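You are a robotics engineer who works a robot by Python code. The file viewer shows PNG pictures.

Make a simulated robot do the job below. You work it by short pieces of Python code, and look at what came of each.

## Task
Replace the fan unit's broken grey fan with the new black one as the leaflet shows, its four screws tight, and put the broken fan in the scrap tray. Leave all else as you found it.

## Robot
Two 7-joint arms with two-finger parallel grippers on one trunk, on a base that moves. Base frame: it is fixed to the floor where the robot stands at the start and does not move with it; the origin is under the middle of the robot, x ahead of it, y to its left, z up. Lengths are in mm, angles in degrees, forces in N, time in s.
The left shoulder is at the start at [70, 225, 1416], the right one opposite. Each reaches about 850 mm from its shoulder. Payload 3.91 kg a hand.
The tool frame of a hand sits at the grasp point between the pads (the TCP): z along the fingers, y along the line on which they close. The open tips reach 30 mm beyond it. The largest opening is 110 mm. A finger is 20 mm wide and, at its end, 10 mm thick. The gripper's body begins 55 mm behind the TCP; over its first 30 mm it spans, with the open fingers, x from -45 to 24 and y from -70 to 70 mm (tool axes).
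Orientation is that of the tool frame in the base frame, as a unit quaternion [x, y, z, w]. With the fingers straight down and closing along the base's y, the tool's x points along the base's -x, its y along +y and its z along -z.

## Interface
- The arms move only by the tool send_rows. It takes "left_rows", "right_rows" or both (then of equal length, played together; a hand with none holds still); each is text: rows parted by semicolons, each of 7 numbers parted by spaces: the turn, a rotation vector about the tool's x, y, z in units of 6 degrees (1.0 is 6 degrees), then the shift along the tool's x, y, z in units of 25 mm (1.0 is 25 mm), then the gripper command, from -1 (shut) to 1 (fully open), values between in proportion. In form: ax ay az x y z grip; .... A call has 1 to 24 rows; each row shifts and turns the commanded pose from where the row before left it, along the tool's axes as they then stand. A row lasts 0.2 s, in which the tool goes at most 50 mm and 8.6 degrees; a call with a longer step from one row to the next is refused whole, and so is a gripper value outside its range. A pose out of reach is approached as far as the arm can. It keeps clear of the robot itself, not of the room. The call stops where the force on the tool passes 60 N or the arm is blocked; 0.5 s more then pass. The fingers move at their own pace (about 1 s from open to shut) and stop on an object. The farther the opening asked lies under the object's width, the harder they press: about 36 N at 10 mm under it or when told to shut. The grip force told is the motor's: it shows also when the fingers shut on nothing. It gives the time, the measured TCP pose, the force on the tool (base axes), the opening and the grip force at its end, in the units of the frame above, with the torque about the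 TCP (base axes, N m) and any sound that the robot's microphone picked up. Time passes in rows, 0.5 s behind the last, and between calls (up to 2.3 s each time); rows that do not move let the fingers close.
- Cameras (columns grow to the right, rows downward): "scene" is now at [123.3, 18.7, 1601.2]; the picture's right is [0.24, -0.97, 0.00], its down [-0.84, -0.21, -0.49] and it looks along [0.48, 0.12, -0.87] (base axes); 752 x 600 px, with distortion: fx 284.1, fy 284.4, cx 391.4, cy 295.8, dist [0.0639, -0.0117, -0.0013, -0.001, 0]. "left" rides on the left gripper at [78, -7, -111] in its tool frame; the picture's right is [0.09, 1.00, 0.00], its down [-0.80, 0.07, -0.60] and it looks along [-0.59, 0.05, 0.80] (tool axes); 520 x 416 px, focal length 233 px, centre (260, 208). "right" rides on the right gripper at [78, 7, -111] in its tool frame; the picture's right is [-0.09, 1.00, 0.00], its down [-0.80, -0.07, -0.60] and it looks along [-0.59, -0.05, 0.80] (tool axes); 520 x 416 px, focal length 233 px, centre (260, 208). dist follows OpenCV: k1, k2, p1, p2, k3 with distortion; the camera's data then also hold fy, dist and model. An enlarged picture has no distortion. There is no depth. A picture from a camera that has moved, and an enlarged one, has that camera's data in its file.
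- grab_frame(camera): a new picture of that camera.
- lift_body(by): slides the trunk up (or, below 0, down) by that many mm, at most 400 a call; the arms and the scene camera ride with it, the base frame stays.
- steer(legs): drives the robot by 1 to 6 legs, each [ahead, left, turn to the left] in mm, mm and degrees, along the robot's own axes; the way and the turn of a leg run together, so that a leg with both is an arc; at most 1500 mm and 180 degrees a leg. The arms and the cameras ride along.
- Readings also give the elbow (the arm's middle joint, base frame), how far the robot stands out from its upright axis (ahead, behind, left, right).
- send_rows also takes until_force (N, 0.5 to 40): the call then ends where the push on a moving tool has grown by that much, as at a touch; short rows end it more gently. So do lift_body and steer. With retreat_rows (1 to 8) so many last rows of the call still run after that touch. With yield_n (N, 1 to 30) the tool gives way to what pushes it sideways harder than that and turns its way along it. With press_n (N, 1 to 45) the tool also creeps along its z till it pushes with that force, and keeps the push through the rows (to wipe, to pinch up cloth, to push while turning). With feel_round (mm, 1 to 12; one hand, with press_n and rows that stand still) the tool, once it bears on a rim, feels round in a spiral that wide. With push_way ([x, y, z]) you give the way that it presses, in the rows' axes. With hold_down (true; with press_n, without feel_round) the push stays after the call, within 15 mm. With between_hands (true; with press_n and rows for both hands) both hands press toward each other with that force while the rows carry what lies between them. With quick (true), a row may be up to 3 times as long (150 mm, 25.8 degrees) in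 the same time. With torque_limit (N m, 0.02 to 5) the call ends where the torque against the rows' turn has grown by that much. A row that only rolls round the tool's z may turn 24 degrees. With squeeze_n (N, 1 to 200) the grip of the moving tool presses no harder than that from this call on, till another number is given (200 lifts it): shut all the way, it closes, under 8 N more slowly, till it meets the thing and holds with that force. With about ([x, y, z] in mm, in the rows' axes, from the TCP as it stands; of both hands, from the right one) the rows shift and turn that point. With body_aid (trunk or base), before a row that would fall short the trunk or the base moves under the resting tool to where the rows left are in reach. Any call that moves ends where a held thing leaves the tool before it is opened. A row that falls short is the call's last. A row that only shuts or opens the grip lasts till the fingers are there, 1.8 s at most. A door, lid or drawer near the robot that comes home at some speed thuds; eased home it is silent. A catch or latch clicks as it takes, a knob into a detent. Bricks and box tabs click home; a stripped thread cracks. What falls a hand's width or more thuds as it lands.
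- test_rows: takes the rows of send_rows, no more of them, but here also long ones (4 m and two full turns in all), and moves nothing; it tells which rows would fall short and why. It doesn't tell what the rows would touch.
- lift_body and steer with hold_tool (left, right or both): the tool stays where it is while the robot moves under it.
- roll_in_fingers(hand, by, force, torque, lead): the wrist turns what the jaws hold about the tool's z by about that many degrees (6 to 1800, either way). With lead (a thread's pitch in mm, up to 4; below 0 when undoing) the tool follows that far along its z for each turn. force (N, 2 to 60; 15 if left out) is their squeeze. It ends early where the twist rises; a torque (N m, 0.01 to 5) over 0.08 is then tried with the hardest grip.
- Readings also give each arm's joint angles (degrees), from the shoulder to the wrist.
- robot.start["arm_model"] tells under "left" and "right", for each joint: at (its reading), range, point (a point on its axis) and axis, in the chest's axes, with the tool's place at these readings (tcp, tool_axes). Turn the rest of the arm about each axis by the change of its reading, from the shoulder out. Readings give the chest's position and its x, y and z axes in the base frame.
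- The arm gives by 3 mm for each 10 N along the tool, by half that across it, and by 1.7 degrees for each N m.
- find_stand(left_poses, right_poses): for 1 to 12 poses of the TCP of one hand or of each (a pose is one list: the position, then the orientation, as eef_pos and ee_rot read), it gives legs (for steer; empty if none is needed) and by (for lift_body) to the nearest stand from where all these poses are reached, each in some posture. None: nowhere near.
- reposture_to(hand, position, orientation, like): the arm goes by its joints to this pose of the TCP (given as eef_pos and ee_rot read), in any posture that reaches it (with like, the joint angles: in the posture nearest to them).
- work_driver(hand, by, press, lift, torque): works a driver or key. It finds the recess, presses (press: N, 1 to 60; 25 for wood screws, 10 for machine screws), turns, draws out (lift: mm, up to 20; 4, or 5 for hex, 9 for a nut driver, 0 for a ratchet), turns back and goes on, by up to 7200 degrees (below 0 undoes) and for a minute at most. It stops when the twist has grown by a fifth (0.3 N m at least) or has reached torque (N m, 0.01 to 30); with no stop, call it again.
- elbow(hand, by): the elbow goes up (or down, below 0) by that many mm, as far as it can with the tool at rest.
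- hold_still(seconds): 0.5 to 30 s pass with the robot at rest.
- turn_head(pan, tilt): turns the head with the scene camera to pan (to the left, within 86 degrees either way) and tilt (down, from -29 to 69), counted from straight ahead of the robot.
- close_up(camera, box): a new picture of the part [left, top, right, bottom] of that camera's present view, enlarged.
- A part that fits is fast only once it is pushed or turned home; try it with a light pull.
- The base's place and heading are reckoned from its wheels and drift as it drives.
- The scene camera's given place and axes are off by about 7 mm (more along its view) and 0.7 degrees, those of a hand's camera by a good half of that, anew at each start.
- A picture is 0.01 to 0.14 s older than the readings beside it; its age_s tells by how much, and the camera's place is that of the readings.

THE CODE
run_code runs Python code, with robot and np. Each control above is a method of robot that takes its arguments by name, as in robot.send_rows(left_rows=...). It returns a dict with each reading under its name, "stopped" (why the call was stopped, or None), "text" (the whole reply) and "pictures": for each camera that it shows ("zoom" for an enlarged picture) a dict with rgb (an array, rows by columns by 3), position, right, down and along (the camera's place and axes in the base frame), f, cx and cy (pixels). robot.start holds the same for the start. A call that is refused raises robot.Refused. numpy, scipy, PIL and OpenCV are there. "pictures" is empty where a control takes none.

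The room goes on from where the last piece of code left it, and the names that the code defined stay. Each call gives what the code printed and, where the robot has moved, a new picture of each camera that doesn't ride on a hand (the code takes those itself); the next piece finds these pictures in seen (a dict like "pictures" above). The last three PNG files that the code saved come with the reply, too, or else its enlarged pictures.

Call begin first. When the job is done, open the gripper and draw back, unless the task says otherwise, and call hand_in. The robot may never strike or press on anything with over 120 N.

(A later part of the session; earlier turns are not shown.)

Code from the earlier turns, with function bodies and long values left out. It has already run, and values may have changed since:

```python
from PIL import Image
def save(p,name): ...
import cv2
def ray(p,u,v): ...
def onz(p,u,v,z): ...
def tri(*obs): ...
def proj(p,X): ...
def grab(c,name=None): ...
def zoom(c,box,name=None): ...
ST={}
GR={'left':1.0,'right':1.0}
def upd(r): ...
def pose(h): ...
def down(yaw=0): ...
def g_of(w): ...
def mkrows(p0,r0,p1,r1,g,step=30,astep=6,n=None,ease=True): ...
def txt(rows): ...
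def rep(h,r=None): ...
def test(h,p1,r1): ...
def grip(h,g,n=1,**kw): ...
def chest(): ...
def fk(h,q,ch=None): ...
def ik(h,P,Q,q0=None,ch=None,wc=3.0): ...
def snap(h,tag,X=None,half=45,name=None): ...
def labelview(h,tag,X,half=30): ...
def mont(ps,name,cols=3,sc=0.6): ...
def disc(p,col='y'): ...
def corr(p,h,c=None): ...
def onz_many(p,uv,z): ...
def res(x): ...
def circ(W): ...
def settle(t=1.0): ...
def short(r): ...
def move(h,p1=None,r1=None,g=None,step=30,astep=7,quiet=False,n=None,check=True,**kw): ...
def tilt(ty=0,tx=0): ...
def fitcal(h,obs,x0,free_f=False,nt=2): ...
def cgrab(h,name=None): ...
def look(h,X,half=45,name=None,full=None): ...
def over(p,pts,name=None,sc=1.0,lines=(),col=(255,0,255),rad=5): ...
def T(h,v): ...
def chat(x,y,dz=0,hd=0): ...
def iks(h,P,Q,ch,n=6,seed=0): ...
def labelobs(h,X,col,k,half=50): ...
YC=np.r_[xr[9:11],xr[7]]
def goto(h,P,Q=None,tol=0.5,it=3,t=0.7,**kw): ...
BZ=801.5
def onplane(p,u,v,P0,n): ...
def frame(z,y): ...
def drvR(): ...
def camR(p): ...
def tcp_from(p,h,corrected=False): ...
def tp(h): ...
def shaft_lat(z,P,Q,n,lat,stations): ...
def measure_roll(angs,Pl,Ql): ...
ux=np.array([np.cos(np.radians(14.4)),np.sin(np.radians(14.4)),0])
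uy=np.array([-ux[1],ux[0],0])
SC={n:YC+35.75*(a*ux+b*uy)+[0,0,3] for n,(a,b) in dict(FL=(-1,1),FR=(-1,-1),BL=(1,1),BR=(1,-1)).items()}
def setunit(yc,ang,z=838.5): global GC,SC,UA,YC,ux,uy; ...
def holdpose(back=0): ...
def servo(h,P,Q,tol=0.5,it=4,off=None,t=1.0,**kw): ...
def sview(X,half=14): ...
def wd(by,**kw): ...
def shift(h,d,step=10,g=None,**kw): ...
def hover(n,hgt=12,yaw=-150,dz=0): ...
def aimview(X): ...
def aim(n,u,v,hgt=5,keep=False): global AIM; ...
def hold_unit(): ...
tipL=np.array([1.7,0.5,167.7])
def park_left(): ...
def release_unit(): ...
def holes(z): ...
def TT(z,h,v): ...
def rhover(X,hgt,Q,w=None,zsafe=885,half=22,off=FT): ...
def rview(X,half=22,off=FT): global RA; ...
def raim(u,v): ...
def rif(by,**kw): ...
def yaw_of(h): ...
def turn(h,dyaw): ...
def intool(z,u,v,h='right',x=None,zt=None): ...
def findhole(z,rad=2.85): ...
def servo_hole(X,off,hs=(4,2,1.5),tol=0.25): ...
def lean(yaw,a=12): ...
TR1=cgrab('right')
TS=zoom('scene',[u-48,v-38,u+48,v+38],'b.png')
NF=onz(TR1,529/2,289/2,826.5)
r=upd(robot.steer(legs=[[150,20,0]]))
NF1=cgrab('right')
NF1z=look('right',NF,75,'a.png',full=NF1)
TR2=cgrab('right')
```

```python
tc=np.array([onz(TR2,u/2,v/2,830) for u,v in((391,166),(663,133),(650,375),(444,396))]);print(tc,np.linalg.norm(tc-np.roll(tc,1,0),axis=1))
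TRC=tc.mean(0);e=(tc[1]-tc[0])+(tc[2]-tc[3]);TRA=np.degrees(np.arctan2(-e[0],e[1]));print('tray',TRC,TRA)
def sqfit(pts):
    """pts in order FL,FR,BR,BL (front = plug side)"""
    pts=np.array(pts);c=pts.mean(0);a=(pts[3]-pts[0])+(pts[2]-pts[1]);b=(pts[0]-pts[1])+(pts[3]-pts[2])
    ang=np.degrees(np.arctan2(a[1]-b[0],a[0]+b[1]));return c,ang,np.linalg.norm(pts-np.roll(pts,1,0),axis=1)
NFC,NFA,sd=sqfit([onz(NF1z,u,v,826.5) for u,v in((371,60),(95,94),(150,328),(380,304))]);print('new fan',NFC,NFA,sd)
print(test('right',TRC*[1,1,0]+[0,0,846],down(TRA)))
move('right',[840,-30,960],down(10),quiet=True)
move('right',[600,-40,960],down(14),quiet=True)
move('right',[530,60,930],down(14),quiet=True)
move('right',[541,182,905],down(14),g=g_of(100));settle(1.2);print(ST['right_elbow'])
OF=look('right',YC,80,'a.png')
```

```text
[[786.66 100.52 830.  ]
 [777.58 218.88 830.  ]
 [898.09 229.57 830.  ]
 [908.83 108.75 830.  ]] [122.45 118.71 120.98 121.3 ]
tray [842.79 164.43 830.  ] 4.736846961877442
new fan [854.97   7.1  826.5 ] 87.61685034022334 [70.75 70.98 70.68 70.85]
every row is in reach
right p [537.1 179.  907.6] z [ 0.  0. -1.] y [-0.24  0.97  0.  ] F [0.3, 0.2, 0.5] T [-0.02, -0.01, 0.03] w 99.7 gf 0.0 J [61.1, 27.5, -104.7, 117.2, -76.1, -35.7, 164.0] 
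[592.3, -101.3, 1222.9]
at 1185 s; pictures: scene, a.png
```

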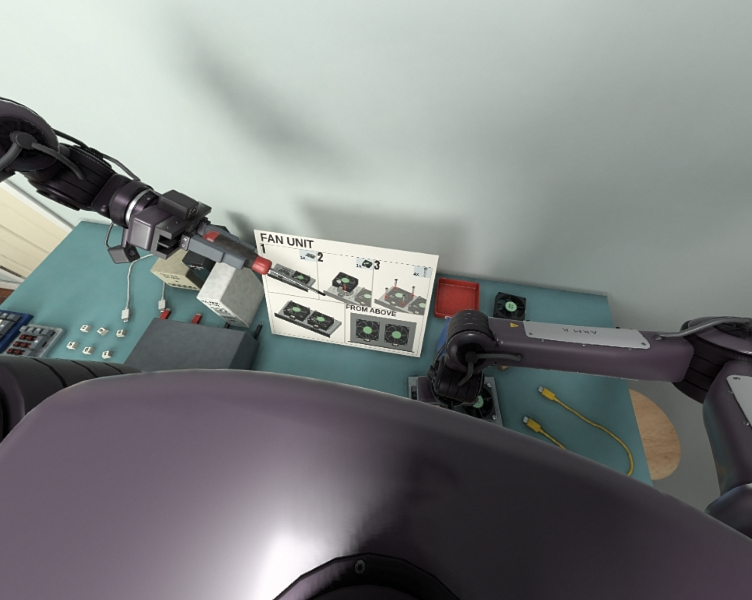

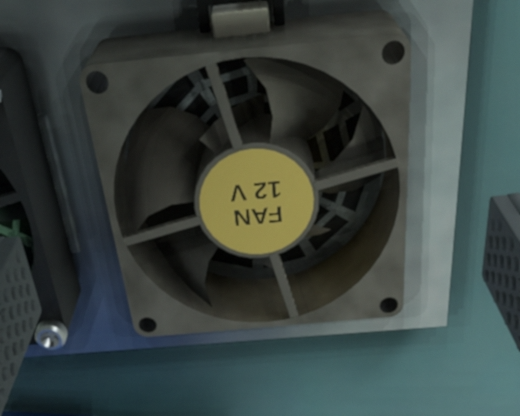

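```python
c,ang,sd=sqfit([onz(OF,u,v,838.5) for u,v in((393,52),(97,82),(147,325),(389,305))]);print(c,ang,sd)
setunit(c[:2],ang)
P,Q=tcp_from(OF,'right',True)
def reposition(h,P,Q,P1,Q1,step=8,**kw):
    """relative move that takes the camera-derived pose (P,Q) to (P1,Q1)"""
    rows=mkrows(P,Q,P1,Q1,GR[h],step,5)
    for j in range(0,len(rows),24):
        r=upd(robot.send_rows(**{h+'_rows':txt(rows[j:j+24])},**kw))
        if short(r): print('SHORT',short(r));break
        if r['stopped']: print('STOP',r['stopped'][:90]);break
    return r
GR['right']=g_of(90)
reposition('right',P,Q,np.r_[c[:2],875],down(ang));settle(1.2)
z=look('right',YC,100);P,Q=tcp_from(z,'right',True);cc,rr=circ(onz_many(z,disc(z,'y'),838.5));print(cc-P[:2],rr,P,yaw_of('right'))
shift('right',np.r_[cc-P[:2],0],step=2)
r=shift('right',[0,0,855-P[2]],step=2,until_force=3);settle(1);rep('right')
z2=look('right',YC,110);P,Q=tcp_from(z2,'right',True);cc,rr=circ(onz_many(z2,disc(z2,'y'),838.5));print(cc-P[:2],rr,P)
mont([z,z2],'a.png',cols=2,sc=1)
```

```text
[542.16 181.28 838.5 ] 14.64770612218199 [71.97 71.91 71.76 72.1 ]
[-2.68 -1.83] 15.315810673758246 [545.14 183.35 873.38] 14.705201873569015
right p [541.7 183.8 853.3] z [ 0. -0. -1.] y [-0.25  0.97 -0.  ] F [-0.2, -0.5, -1.2] T [-0.01, 0.0, 0.0] w 89.7 gf 0.1 J [57.0, 26.0, -108.6, 107.7, -65.9, -38.4, 153.3] 
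[ 0.55 -1.69] 15.132852289371174 [540.79 182.79 852.69]
at 1191 s; pictures: scene, a.png
```

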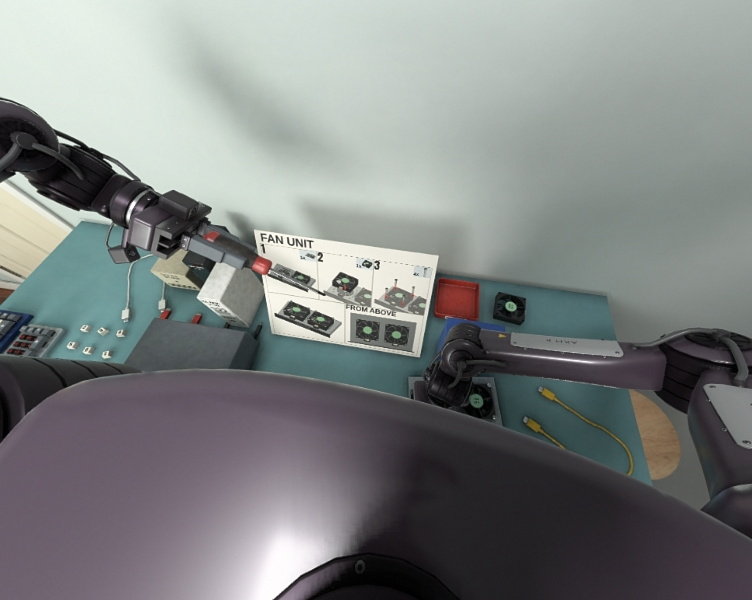

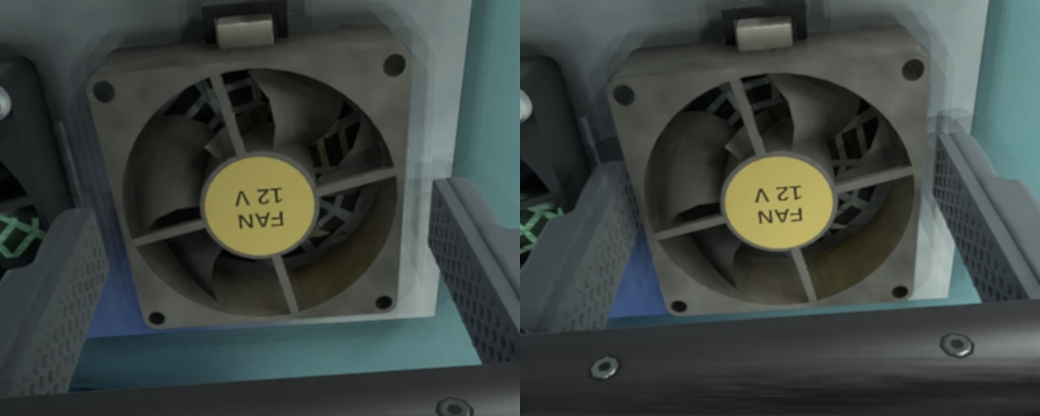

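```python
shift('right',[0.55,-1.7,1],step=2);settle(0.5)
grip('right',-1,squeeze_n=200);settle(1);rep('right')
REF=cgrab('right');REFpose=pose('right');REFJ=list(ST['right_joint angles'])
for i in range(4):
    r=shift('right',[0,0,3],step=1,until_force=12);settle(0.5);print(pose('right')[0],ST['right_wrist_force'],ST['right_ft_torque'],[l for l in r['text'].split('\n') if 'sound' in l or 'heard' in l])
    if r['stopped']: break
p=cgrab('right');mont([REF,p],'a.png',cols=2,sc=1)
```

```text
right p [542.2 181.2 856.3] z [ 0.01 -0.01 -1.  ] y [-0.25  0.97 -0.01] F [-0.5, 2.0, 0.6] T [0.0, 0.03, 0.03] w 79.3 gf 35.6 J [57.2, 26.3, -108.3, 108.0, -66.4, -38.1, 153.5] 
right p [542.2 181.2 856.3] z [ 0.01 -0.01 -1.  ] y [-0.25  0.97 -0.01] F [-0.1, 0.8, 2.4] T [0.14, -0.09, -0.05] w 79.3 gf 35.9 J [57.2, 26.3, -108.3, 108.0, -66.4, -38.1, 153.5] 
[543.3 180.2 857.9] [-0.2, 2.1, -1.5] [0.07, 0.01, -0.04] []
[542.2 179.3 861.2] [0.6, -0.5, -0.8] [0.01, -0.01, -0.02] []
[543.7 180.  864.7] [2.2, 0.8, -0.8] [0.01, -0.06, -0.03] []
[542.1 180.5 867.5] [-0.2, -0.4, -0.9] [-0.01, 0.0, 0.01] []
at 1201 s; pictures: scene, a.png
```

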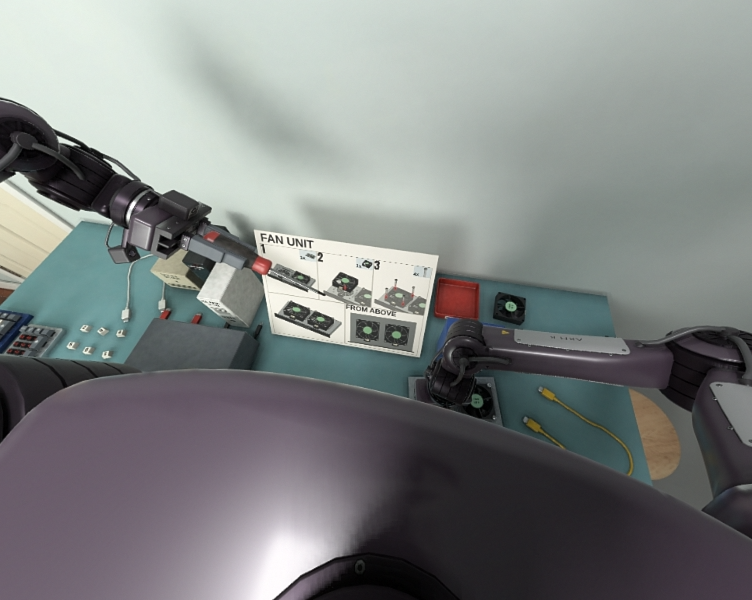

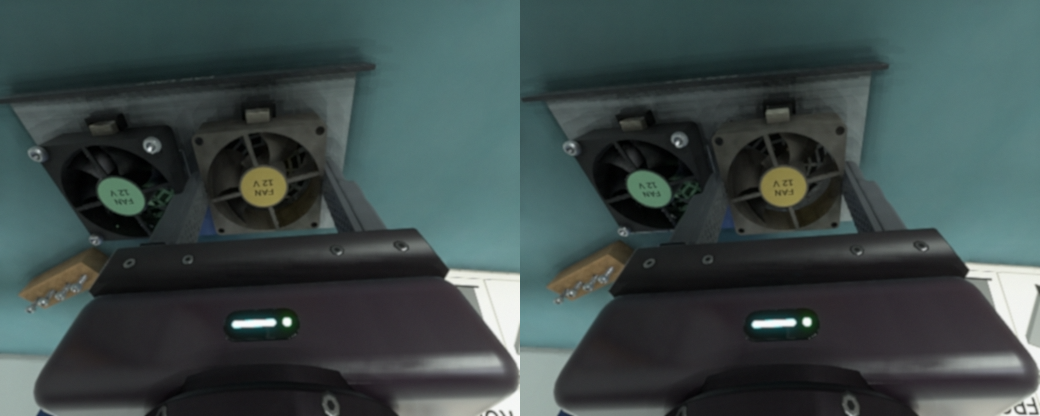

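```python
shift('right',[0,0,40],step=8)
move('right',[530,60,925],down(20),quiet=True)
move('right',[600,-60,935],down(14),quiet=True)
move('right',[840,-45,935],down(8),quiet=True)
Pt=np.r_[TRC[:2]+[5,0.4],0]
move('right',Pt+[0,0,935],down(TRA),step=20,quiet=True);settle(0.7)
goto('right',Pt+[0,0,890],down(TRA),it=2,step=8,until_force=4)
p=cgrab('right');over(p,list(tc),'a.png',sc=2)
save(sview(TRC,35),'b.png')
```

```text
right p [848.8 165.2 889. ] z [-0.  0. -1.] y [-0.09  1.    0.  ] F [0.3, -0.7, -0.5] T [-0.01, 0.01, 0.01] w 79.3 gf 36.0 J [70.4, 8.1, -99.1, 47.0, -67.8, -6.1, 123.7]
at 1216 s; pictures: scene, a.png, b.png
```

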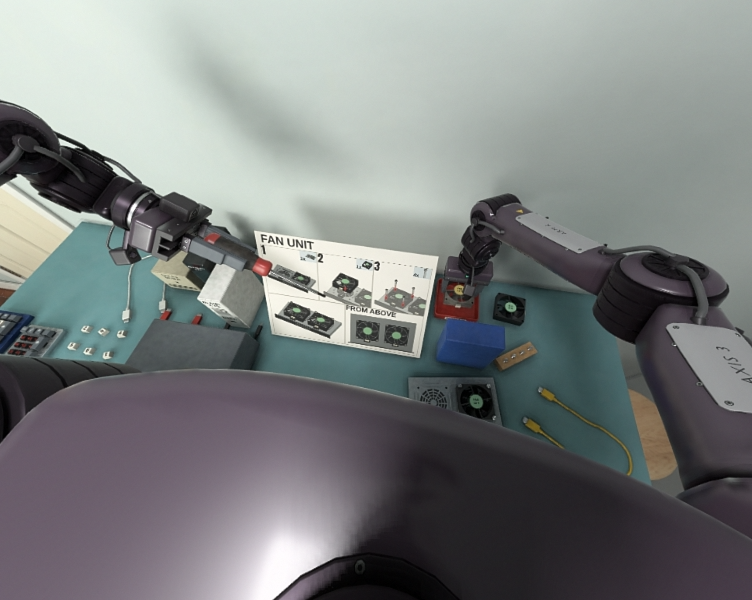

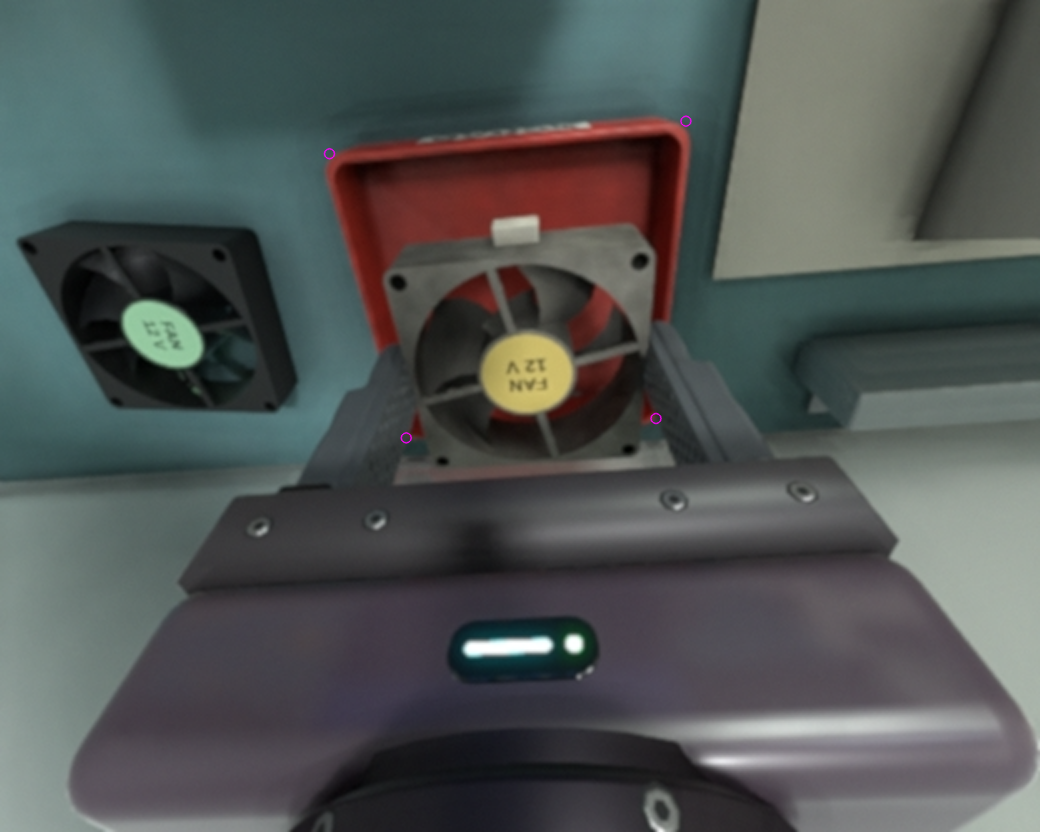

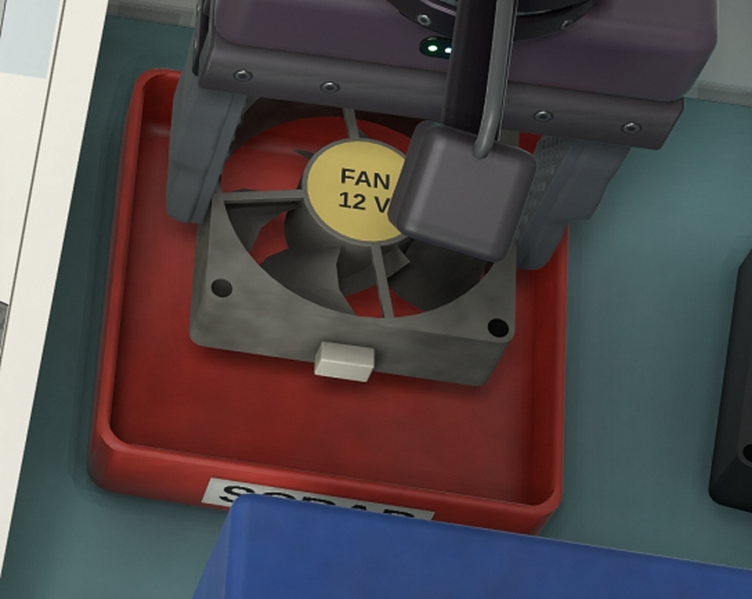

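```python
r=shift('right',[0,0,-48],step=2,until_force=4);settle(0.7);rep('right')
if pose('right')[0][2]<852:
    grip('right',g_of(87));settle(0.5)
    shift('right',[0,0,40],step=5,until_force=5);shift('right',[0,0,50]);settle(1)
    look('right',TRC,100,'a.png')
```

```text
STOP stopped in row 24 (right hand): the force on the tool changed by as much as was asked; the
right p [847.2 165.9 845.8] z [ 0.  0. -1.] y [-0.09  1.    0.  ] F [0.4, 0.5, 1.8] T [-0.07, 0.01, 0.03] w 79.3 gf 35.9 J [66.0, 2.8, -101.1, 35.5, -63.2, -4.3, 118.5] 
right p [847.3 165.6 845.6] z [-0.  0. -1.] y [-0.08  1.    0.  ] F [0.7, -0.4, -0.6] T [0.0, -0.01, 0.02] w 87.1 gf 0.0 J [65.9, 2.7, -101.0, 35.1, -63.3, -4.3, 118.8]
at 1228 s; pictures: scene, a.png
```

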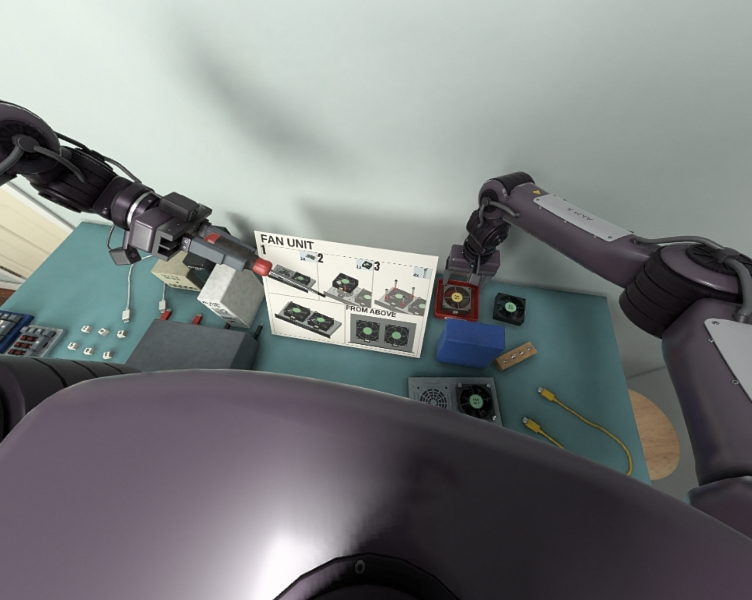

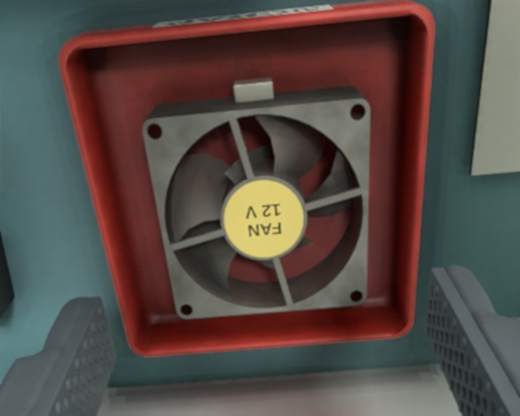

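```python
move('right',[840,-40,940],down(10),quiet=True)
move('right',[600,-50,940],down(14),quiet=True)
move('right',[530,60,925],down(20),quiet=True)
move('right',[530,181,885],down(14.6),g=g_of(108),quiet=True);settle(1.2);rep('right')
SE=look('right',YC-[5,0,25],95);over(SE,[SC[n]*[1,1,0]+[0,0,813.5] for n in SC],'a.png',sc=2,rad=3);
```

```text
right p [530.5 182.2 880.8] z [-0. -0. -1.] y [-0.25  0.97  0.  ] F [-1.1, -0.6, -0.3] T [0.02, -0.03, 0.01] w 108.0 gf 0.0 J [55.1, 27.9, -103.4, 112.9, -73.4, -39.9, 157.8]
at 1237 s; pictures: scene, a.png
```

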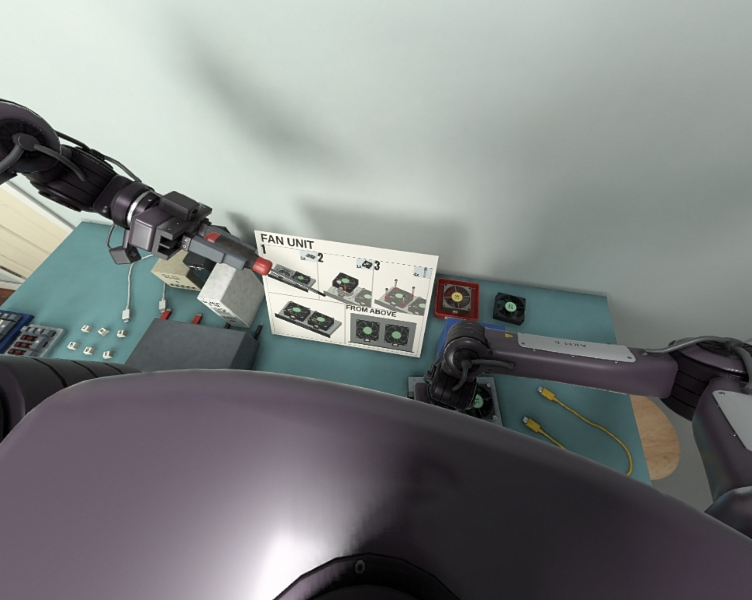

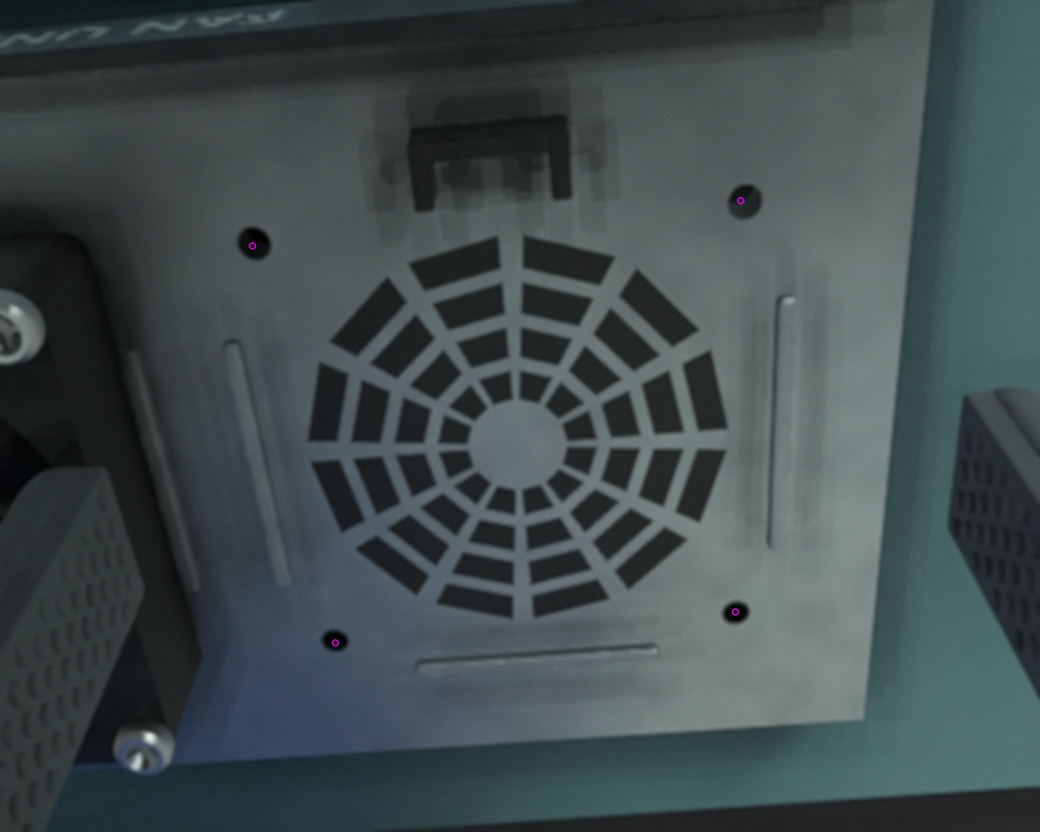

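```python
c,ang,sd=sqfit([onz(SE,u/2,v/2,813.5) for u,v in((745,201),(254,243),(335,640),(736,612))]);print('seat',c,ang,sd)
def uloc(X,c=c,ang=ang):
    a=np.radians(ang);d=np.array(X)[:2]-c[:2];return np.array([d@[np.cos(a),np.sin(a)],d@[-np.sin(a),np.cos(a)]])
print('ribs',uloc(onz(SE,775/2,420/2,815.5)),uloc(onz(SE,268/2,465/2,815.5)),uloc(onz(SE,538/2,653/2,815.5)),'socket',uloc(onz(SE,434/2,170/2,823)),uloc(onz(SE,551/2,160/2,823)))
shift('right',[0,0,40])
move('right',[530,60,925],down(25),quiet=True)
move('right',[600,-60,935],down(40),quiet=True)
move('right',[830,-40,935],down(70),quiet=True,g=g_of(96))
move('right',np.r_[NFC[:2],885],down(NFA),quiet=True);settle(1.2);rep('right')
NF2=look('right',NFC,95,'a.png')
```

```text
seat [541.88 181.47 813.5 ] 14.261294602193653 [71.45 71.8  71.27 71.58]
ribs [-1.71 41.02] [ -0.77 -40.43] [40.18  0.36] socket [-46.19  -7.66] [-46.16   8.18]
right p [853.3   4.1 881.7] z [ 0.   -0.01 -1.  ] y [-1.    0.04 -0.  ] F [0.0, 0.1, -0.9] T [0.0, 0.0, 0.03] w 96.1 gf 0.2 J [78.8, 25.3, -118.4, 56.9, -56.3, 8.0, 38.6]
at 1246 s; pictures: scene, a.png
```

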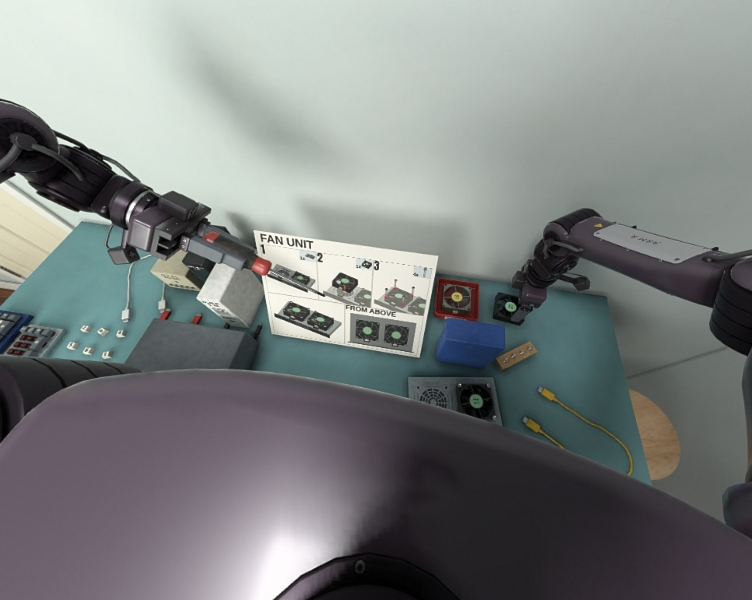

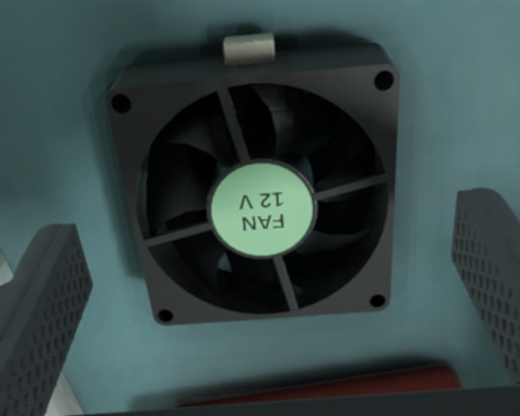

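```python
c2,a2,sd=sqfit([onz(NF2,u,v,826.5) for u,v in((384,80),(120,103),(165,316),(378,300))]);print(c2,a2,sd)
P,Q=tcp_from(NF2,'right',True)
reposition('right',P,Q,np.r_[c2[:2],862],down(a2));settle(1.2)
z=look('right',c2,100);P,Q=tcp_from(z,'right',True);cc,rr=circ(onz_many(z,disc(z,'g'),826.5));print(cc-P[:2],rr,P,yaw_of('right'))
shift('right',np.r_[cc-P[:2],0],step=2)
r=shift('right',[0,0,843.5-P[2]],step=2,until_force=3);settle(1)
z=look('right',c2,110);P,Q=tcp_from(z,'right',True);cc,rr=circ(onz_many(z,disc(z,'g'),826.5));print(cc-P[:2],rr,P)
shift('right',np.r_[cc-P[:2],0],step=2);settle(0.5)
grip('right',-1,squeeze_n=200);settle(1);rep('right');NG=pose('right');print(tp('right')[0])
shift('right',[0,0,20],step=4);shift('right',[0,0,60]);settle(1);rep('right')
NH=look('right',T('right',[0,0,17]),95);save(NH,'a.png')
```

```text
[854.53   8.17 826.5 ] 87.67033847398037 [70.68 71.33 70.98 71.18]
[ 0.64 -0.78] 15.13256174080653 [855.19   8.08 863.02] 87.7311612741294
[0.59 0.32] 15.268244058200478 [854.03   9.1  844.14]
right p [854.2   9.1 843.4] z [-0.  0. -1.] y [-1.    0.04  0.  ] F [-0.5, 0.8, 1.5] T [-0.1, -0.05, 0.03] w 79.1 gf 36.3 J [73.5, 20.8, -119.0, 48.0, -53.0, 9.9, 36.4] 
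right p [854.    9.  843.4] z [-0.  0. -1.] y [-1.    0.04  0.  ] F [-0.8, 0.6, 2.3] T [-0.06, -0.07, 0.01] w 79.1 gf 35.7 J [73.5, 20.8, -118.9, 48.0, -53.0, 9.9, 36.4] 
[853.66   9.62 844.74]
right p [853.   10.7 924.1] z [ 0.  0. -1.] y [-1.    0.04  0.  ] F [-1.2, -0.1, -1.0] T [-0.06, 0.03, -0.02] w 79.1 gf 35.3 J [82.8, 28.5, -115.0, 63.0, -61.4, 6.7, 39.4]
at 1259 s; pictures: scene, a.png
```

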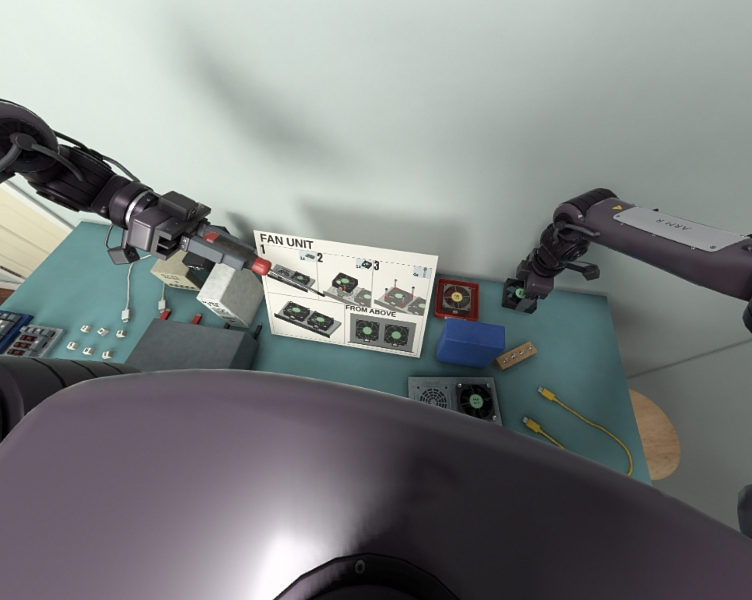

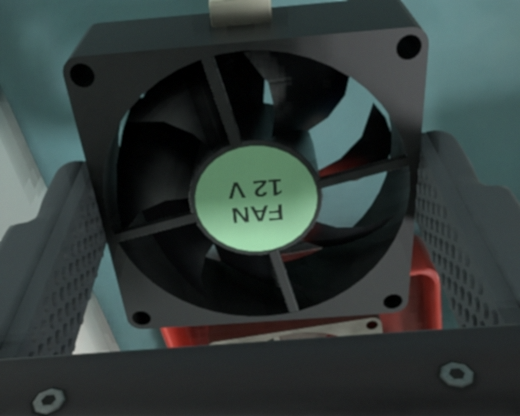

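```python
hp=((409,47),(82,75),(141,318),(393,301))
for zt in (16,17,18):
    pts=np.array([intool(NH,u,v,zt=zt) for u,v in hp]);print(zt,pts.mean(0),np.linalg.norm(pts-np.roll(pts,1,0),axis=1))
pts=np.array([intool(NH,u,v,zt=17.3) for u,v in hp]);print(pts)
FO=pts.mean(0)
move('right',[830,-60,935],down(60),quiet=True)
move('right',[600,-65,935],down(25),quiet=True)
move('right',[530,60,925],down(18),quiet=True)
move('right',np.r_[c[:2],915],down(ang),quiet=True);settle(0.7)
move('right',np.r_[c[:2],875],down(ang),quiet=True,step=5,until_force=3);settle(1.2);rep('right')
pf=cgrab('right');Z1=look('right',YC-50*uy-10*ux,150,full=pf);Image.fromarray(cv2.resize(Z1['rgb'],None,fx=2,fy=2,interpolation=cv2.INTER_CUBIC)).save('a.png')
Z2=look('right',YC-45*ux-[0,0,12],35,'b.png',full=pf)
```

```text
16 [ 2.05 -0.14 16.  ] [69.32 69.84 69.26 69.7 ]
17 [ 1.46 -0.17 17.  ] [69.83 70.35 69.77 70.22]
18 [ 0.87 -0.2  18.  ] [70.34 70.87 70.29 70.73]
[[ 36.1   35.16  17.3 ]
 [ 36.42 -35.35  17.3 ]
 [-33.51 -35.45  17.3 ]
 [-33.89  34.92  17.3 ]]
right p [546.6 176.9 873.7] z [ 0.  0. -1.] y [-0.24  0.97  0.  ] F [0.2, 0.7, -0.8] T [0.0, 0.03, -0.02] w 79.1 gf 36.2 J [62.6, 26.7, -110.8, 112.1, -67.0, -35.3, 158.1]
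at 1271 s; pictures: scene, a.png, b.png
```

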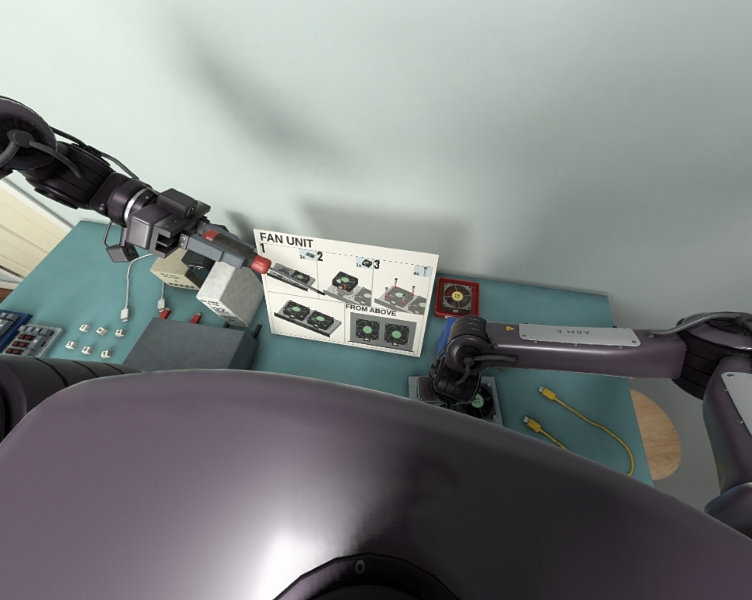

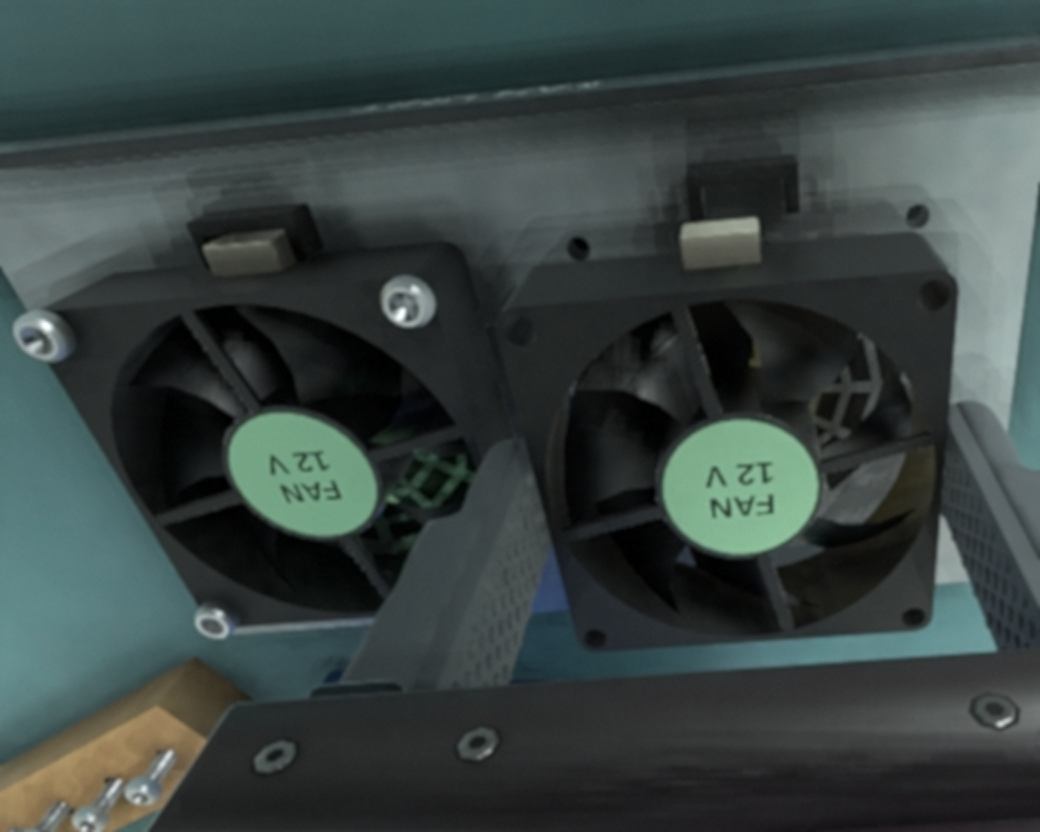

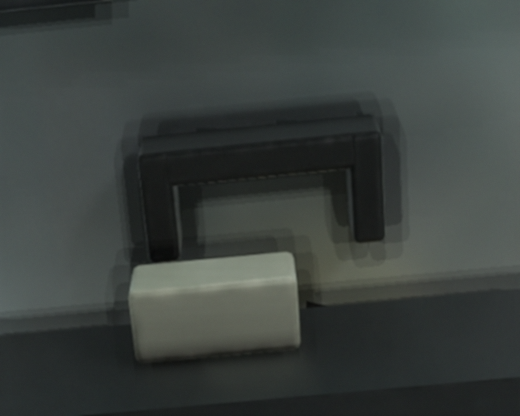

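```python
def fanalign(z,seat,fan,sc=2):
    P,Q=tcp_from(z,'right',True)
    s=[onz(z,u/sc,v/sc,813.5) for u,v in seat];f=[P+Q.apply(intool(z,u/sc,v/sc,zt=17.3)) for u,v in fan]
    an=lambda a:np.degrees(np.arctan2(-(a[0]-a[1])[0],(a[0]-a[1])[1]))
    d=(s[0]+s[1]-f[0]-f[1])/2
    print('delta',d,'angles',an(s),an(f),'len',np.linalg.norm(s[0]-s[1]),np.linalg.norm(f[0]-f[1]),'bottom gap',P[2]-42.3-813.5,'z',Q.apply([0,0,1]).round(4).tolist())
    return d,an(s)-an(f)
d,da=fanalign(Z1,((917,215),(578,247)),((934,292),(518,329)))
shift('right',[d[0],d[1],0],step=2);settle(0.5)
r=shift('right',[0,0,-5],step=2,until_force=3);settle(1.2)
def fanview():
    pf=cgrab('right');z=look('right',YC-36*ux-[0,0,10],80,full=pf);Image.fromarray(cv2.resize(z['rgb'],None,fx=2,fy=2,interpolation=cv2.INTER_CUBIC)).save('a.png');rep('right');return z
Z1=fanview()
```

```text
delta [ -3.    4.4 -43.5] angles 14.113938268093456 14.070576262843755 len 71.78843286216969 70.71558668300756 bottom gap 18.679091877592896 z [0.0046, 0.0019, -1.0]
right p [543.4 180.8 869.6] z [ 0.  0. -1.] y [-0.24  0.97  0.  ] F [-0.7, -0.6, -0.5] T [-0.02, 0.03, 0.0] w 79.1 gf 36.1 J [61.7, 25.9, -111.0, 111.3, -66.5, -35.9, 158.0]
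at 1274 s; pictures: scene, a.png
```

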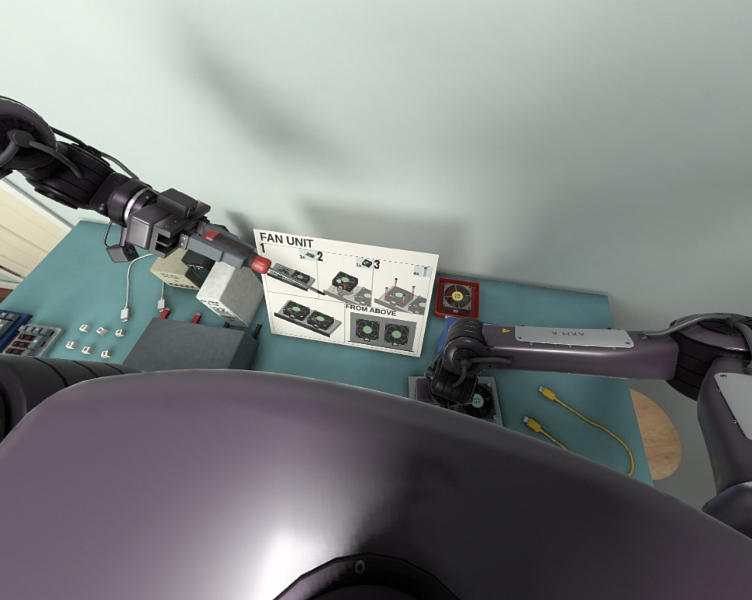

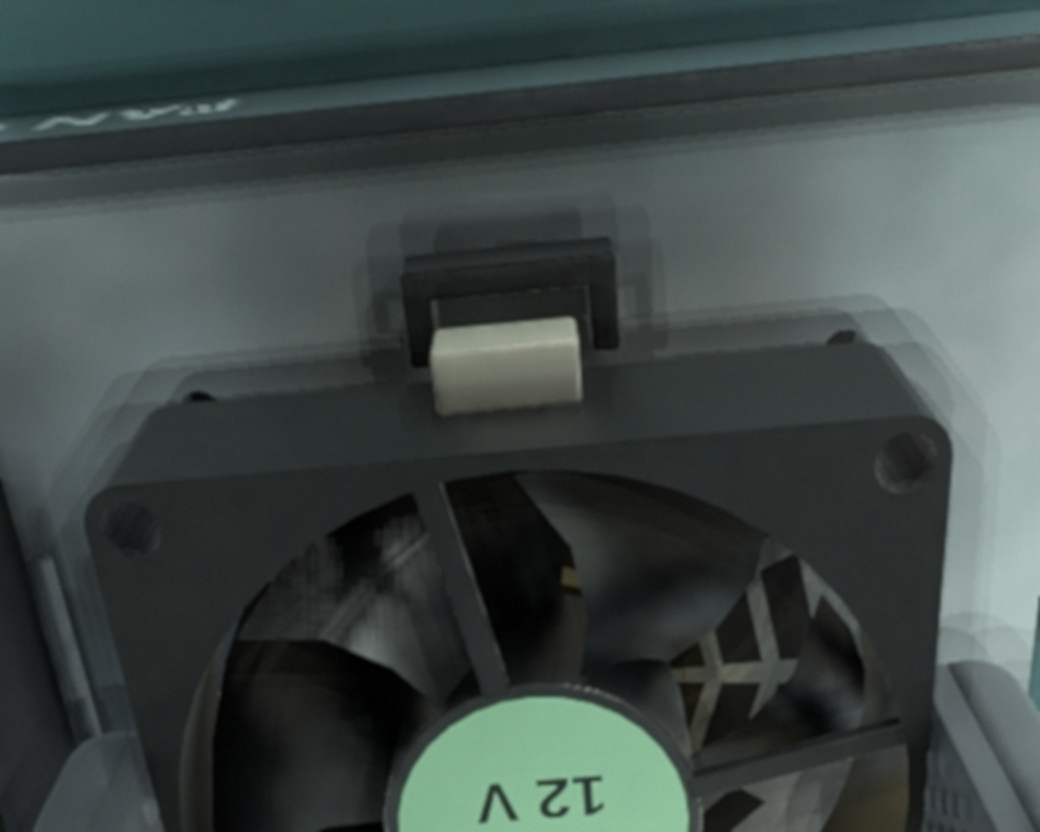

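```python
d,da=fanalign(Z1,((848,353),(202,414)),((905,462),(132,528)))
shift('right',[d[0],d[1],0],step=2);settle(0.5)
r=shift('right',[0,0,-18],step=1,until_force=4);settle(1.2)
Z1=fanview();print(tp('right')[0], [l for l in r['text'].split('\n') if 'sound' in l or 'heard' in l])
```

```text
delta [  0.12   1.06 -37.66] angles 14.166149659455913 13.879519440403932 len 71.7423499581081 70.1537147979433 bottom gap 12.803288943655843 z [0.0034, 0.0029, -1.0]
STOP stopped in row 9 (right hand): the force on the tool changed by as much as was asked; the 
right p [543.5 182.6 864.4] z [ 0.  0. -1.] y [-0.24  0.97  0.  ] F [0.5, -0.1, -0.9] T [-0.01, 0.02, 0.03] w 79.1 gf 35.8 J [61.1, 25.5, -111.1, 110.1, -65.8, -36.1, 157.1] 
[542.13 182.44 863.98] []
at 1279 s; pictures: scene, a.png
```

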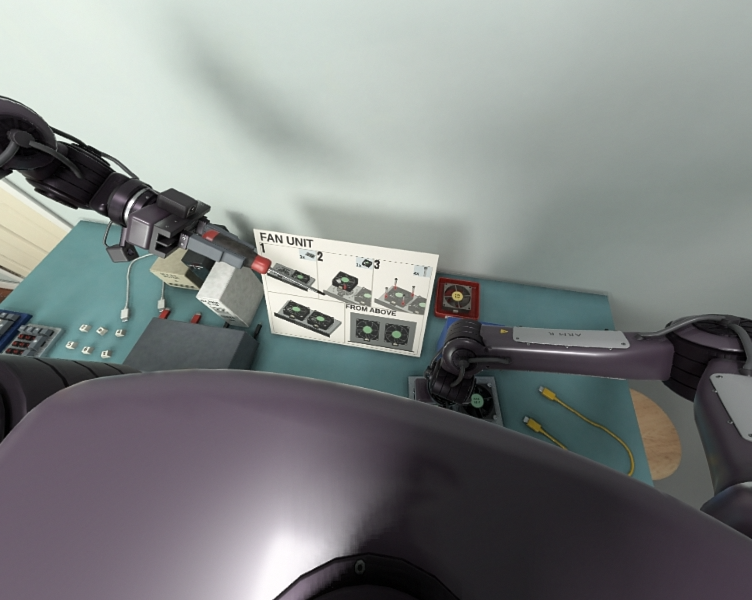

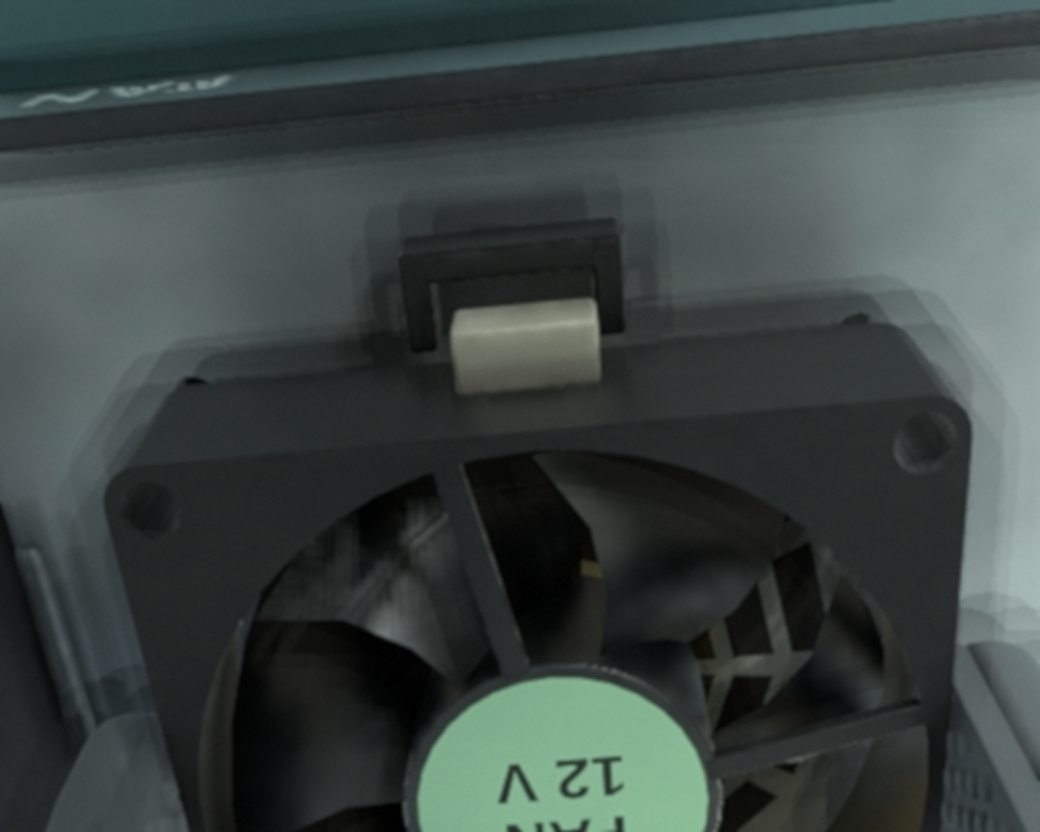

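```python
d,da=fanalign(Z1,((860,335),(199,400)),((924,442),(151,509)))
print(d@ux,d@uy)
shift('right',[0,0,1.5],step=1)
shift('right',-1.0*uy+0.7*(d@ux)*ux,step=2);settle(0.7)
r=shift('right',[0,0,-13],step=1,until_force=4);settle(1.2)
Z1=fanview();print(tp('right')[0], [l for l in r['text'].split('\n') if 'sound' in l or 'heard' in l])
```

```text
delta [ -0.47  -0.73 -33.05] angles 14.446749922913924 14.000541465540687 len 71.61266583762526 70.16317726440029 bottom gap 8.18584795624156 z [0.0034, 0.0019, -1.0]
-0.6370060062952868 -0.5927245476087684
STOP stopped in row 7 (right hand): the force on the tool changed by as much as was asked; the 
right p [542.3 181.8 860.9] z [ 0.  0. -1.] y [-0.25  0.97  0.  ] F [-1.4, 1.0, -1.4] T [0.02, -0.03, -0.01] w 79.1 gf 35.5 J [60.8, 25.9, -111.3, 110.1, -65.3, -36.4, 156.5] 
[542.39 181.41 861.1 ] []
at 1283 s; pictures: scene, a.png
```

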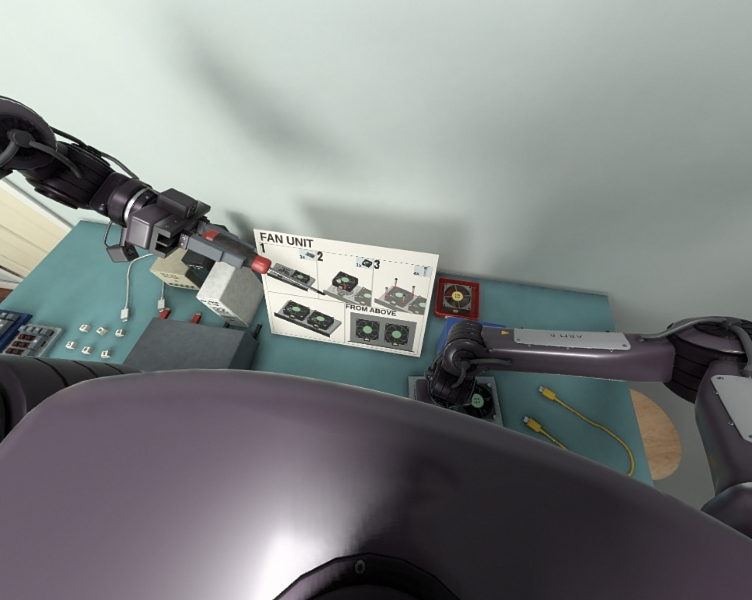

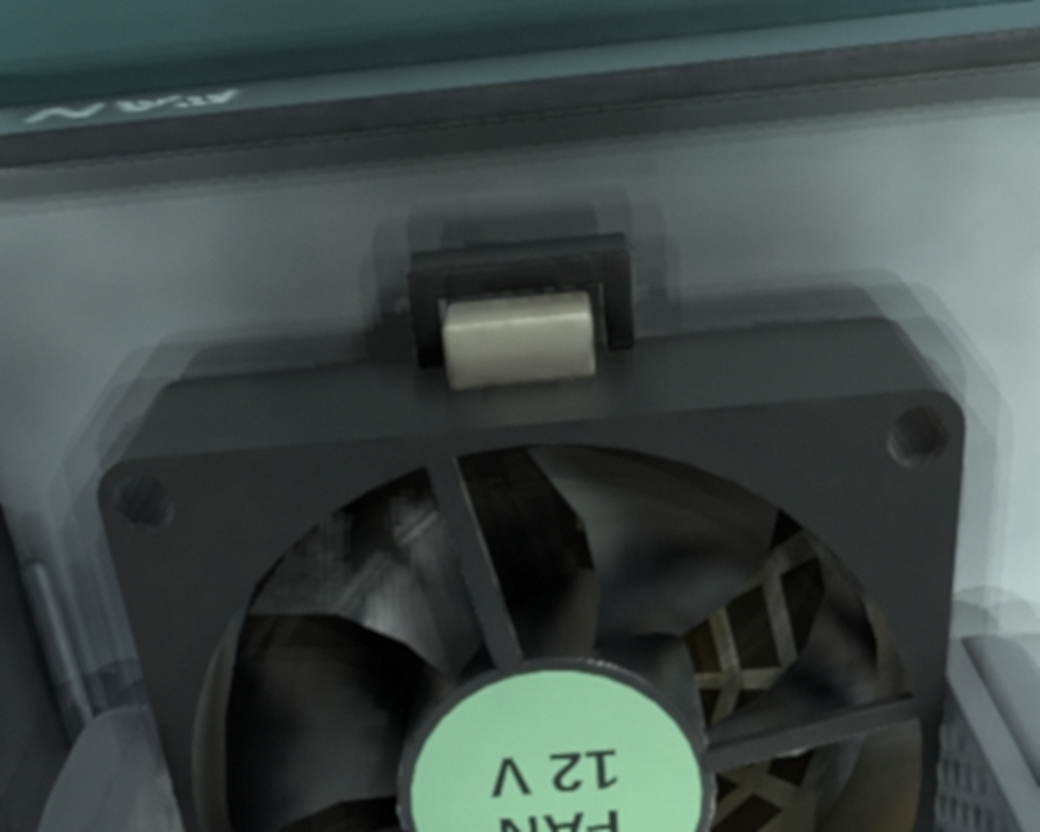

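```python
shift('right',[0,0,1.0],step=1)
shift('right',0.55*uy,step=2);settle(0.7)
r=shift('right',[0,0,-10],step=0.7,until_force=6);settle(1.2)
Z1=fanview();print(tp('right')[0], [l for l in r['text'].split('\n') if 'sound' in l or 'heard' in l])
```

```text
STOP stopped in row 7 (right hand): the force on the tool changed by as much as was asked; the 
right p [542.3 181.3 861.6] z [ 0.  0. -1.] y [-0.24  0.97  0.  ] F [0.4, -0.7, -1.1] T [-0.01, 0.01, -0.01] w 79.1 gf 35.8 J [60.6, 25.6, -111.1, 109.9, -65.6, -36.4, 156.7] 
[543.08 181.6  861.13] []
at 1288 s; pictures: scene, a.png
```

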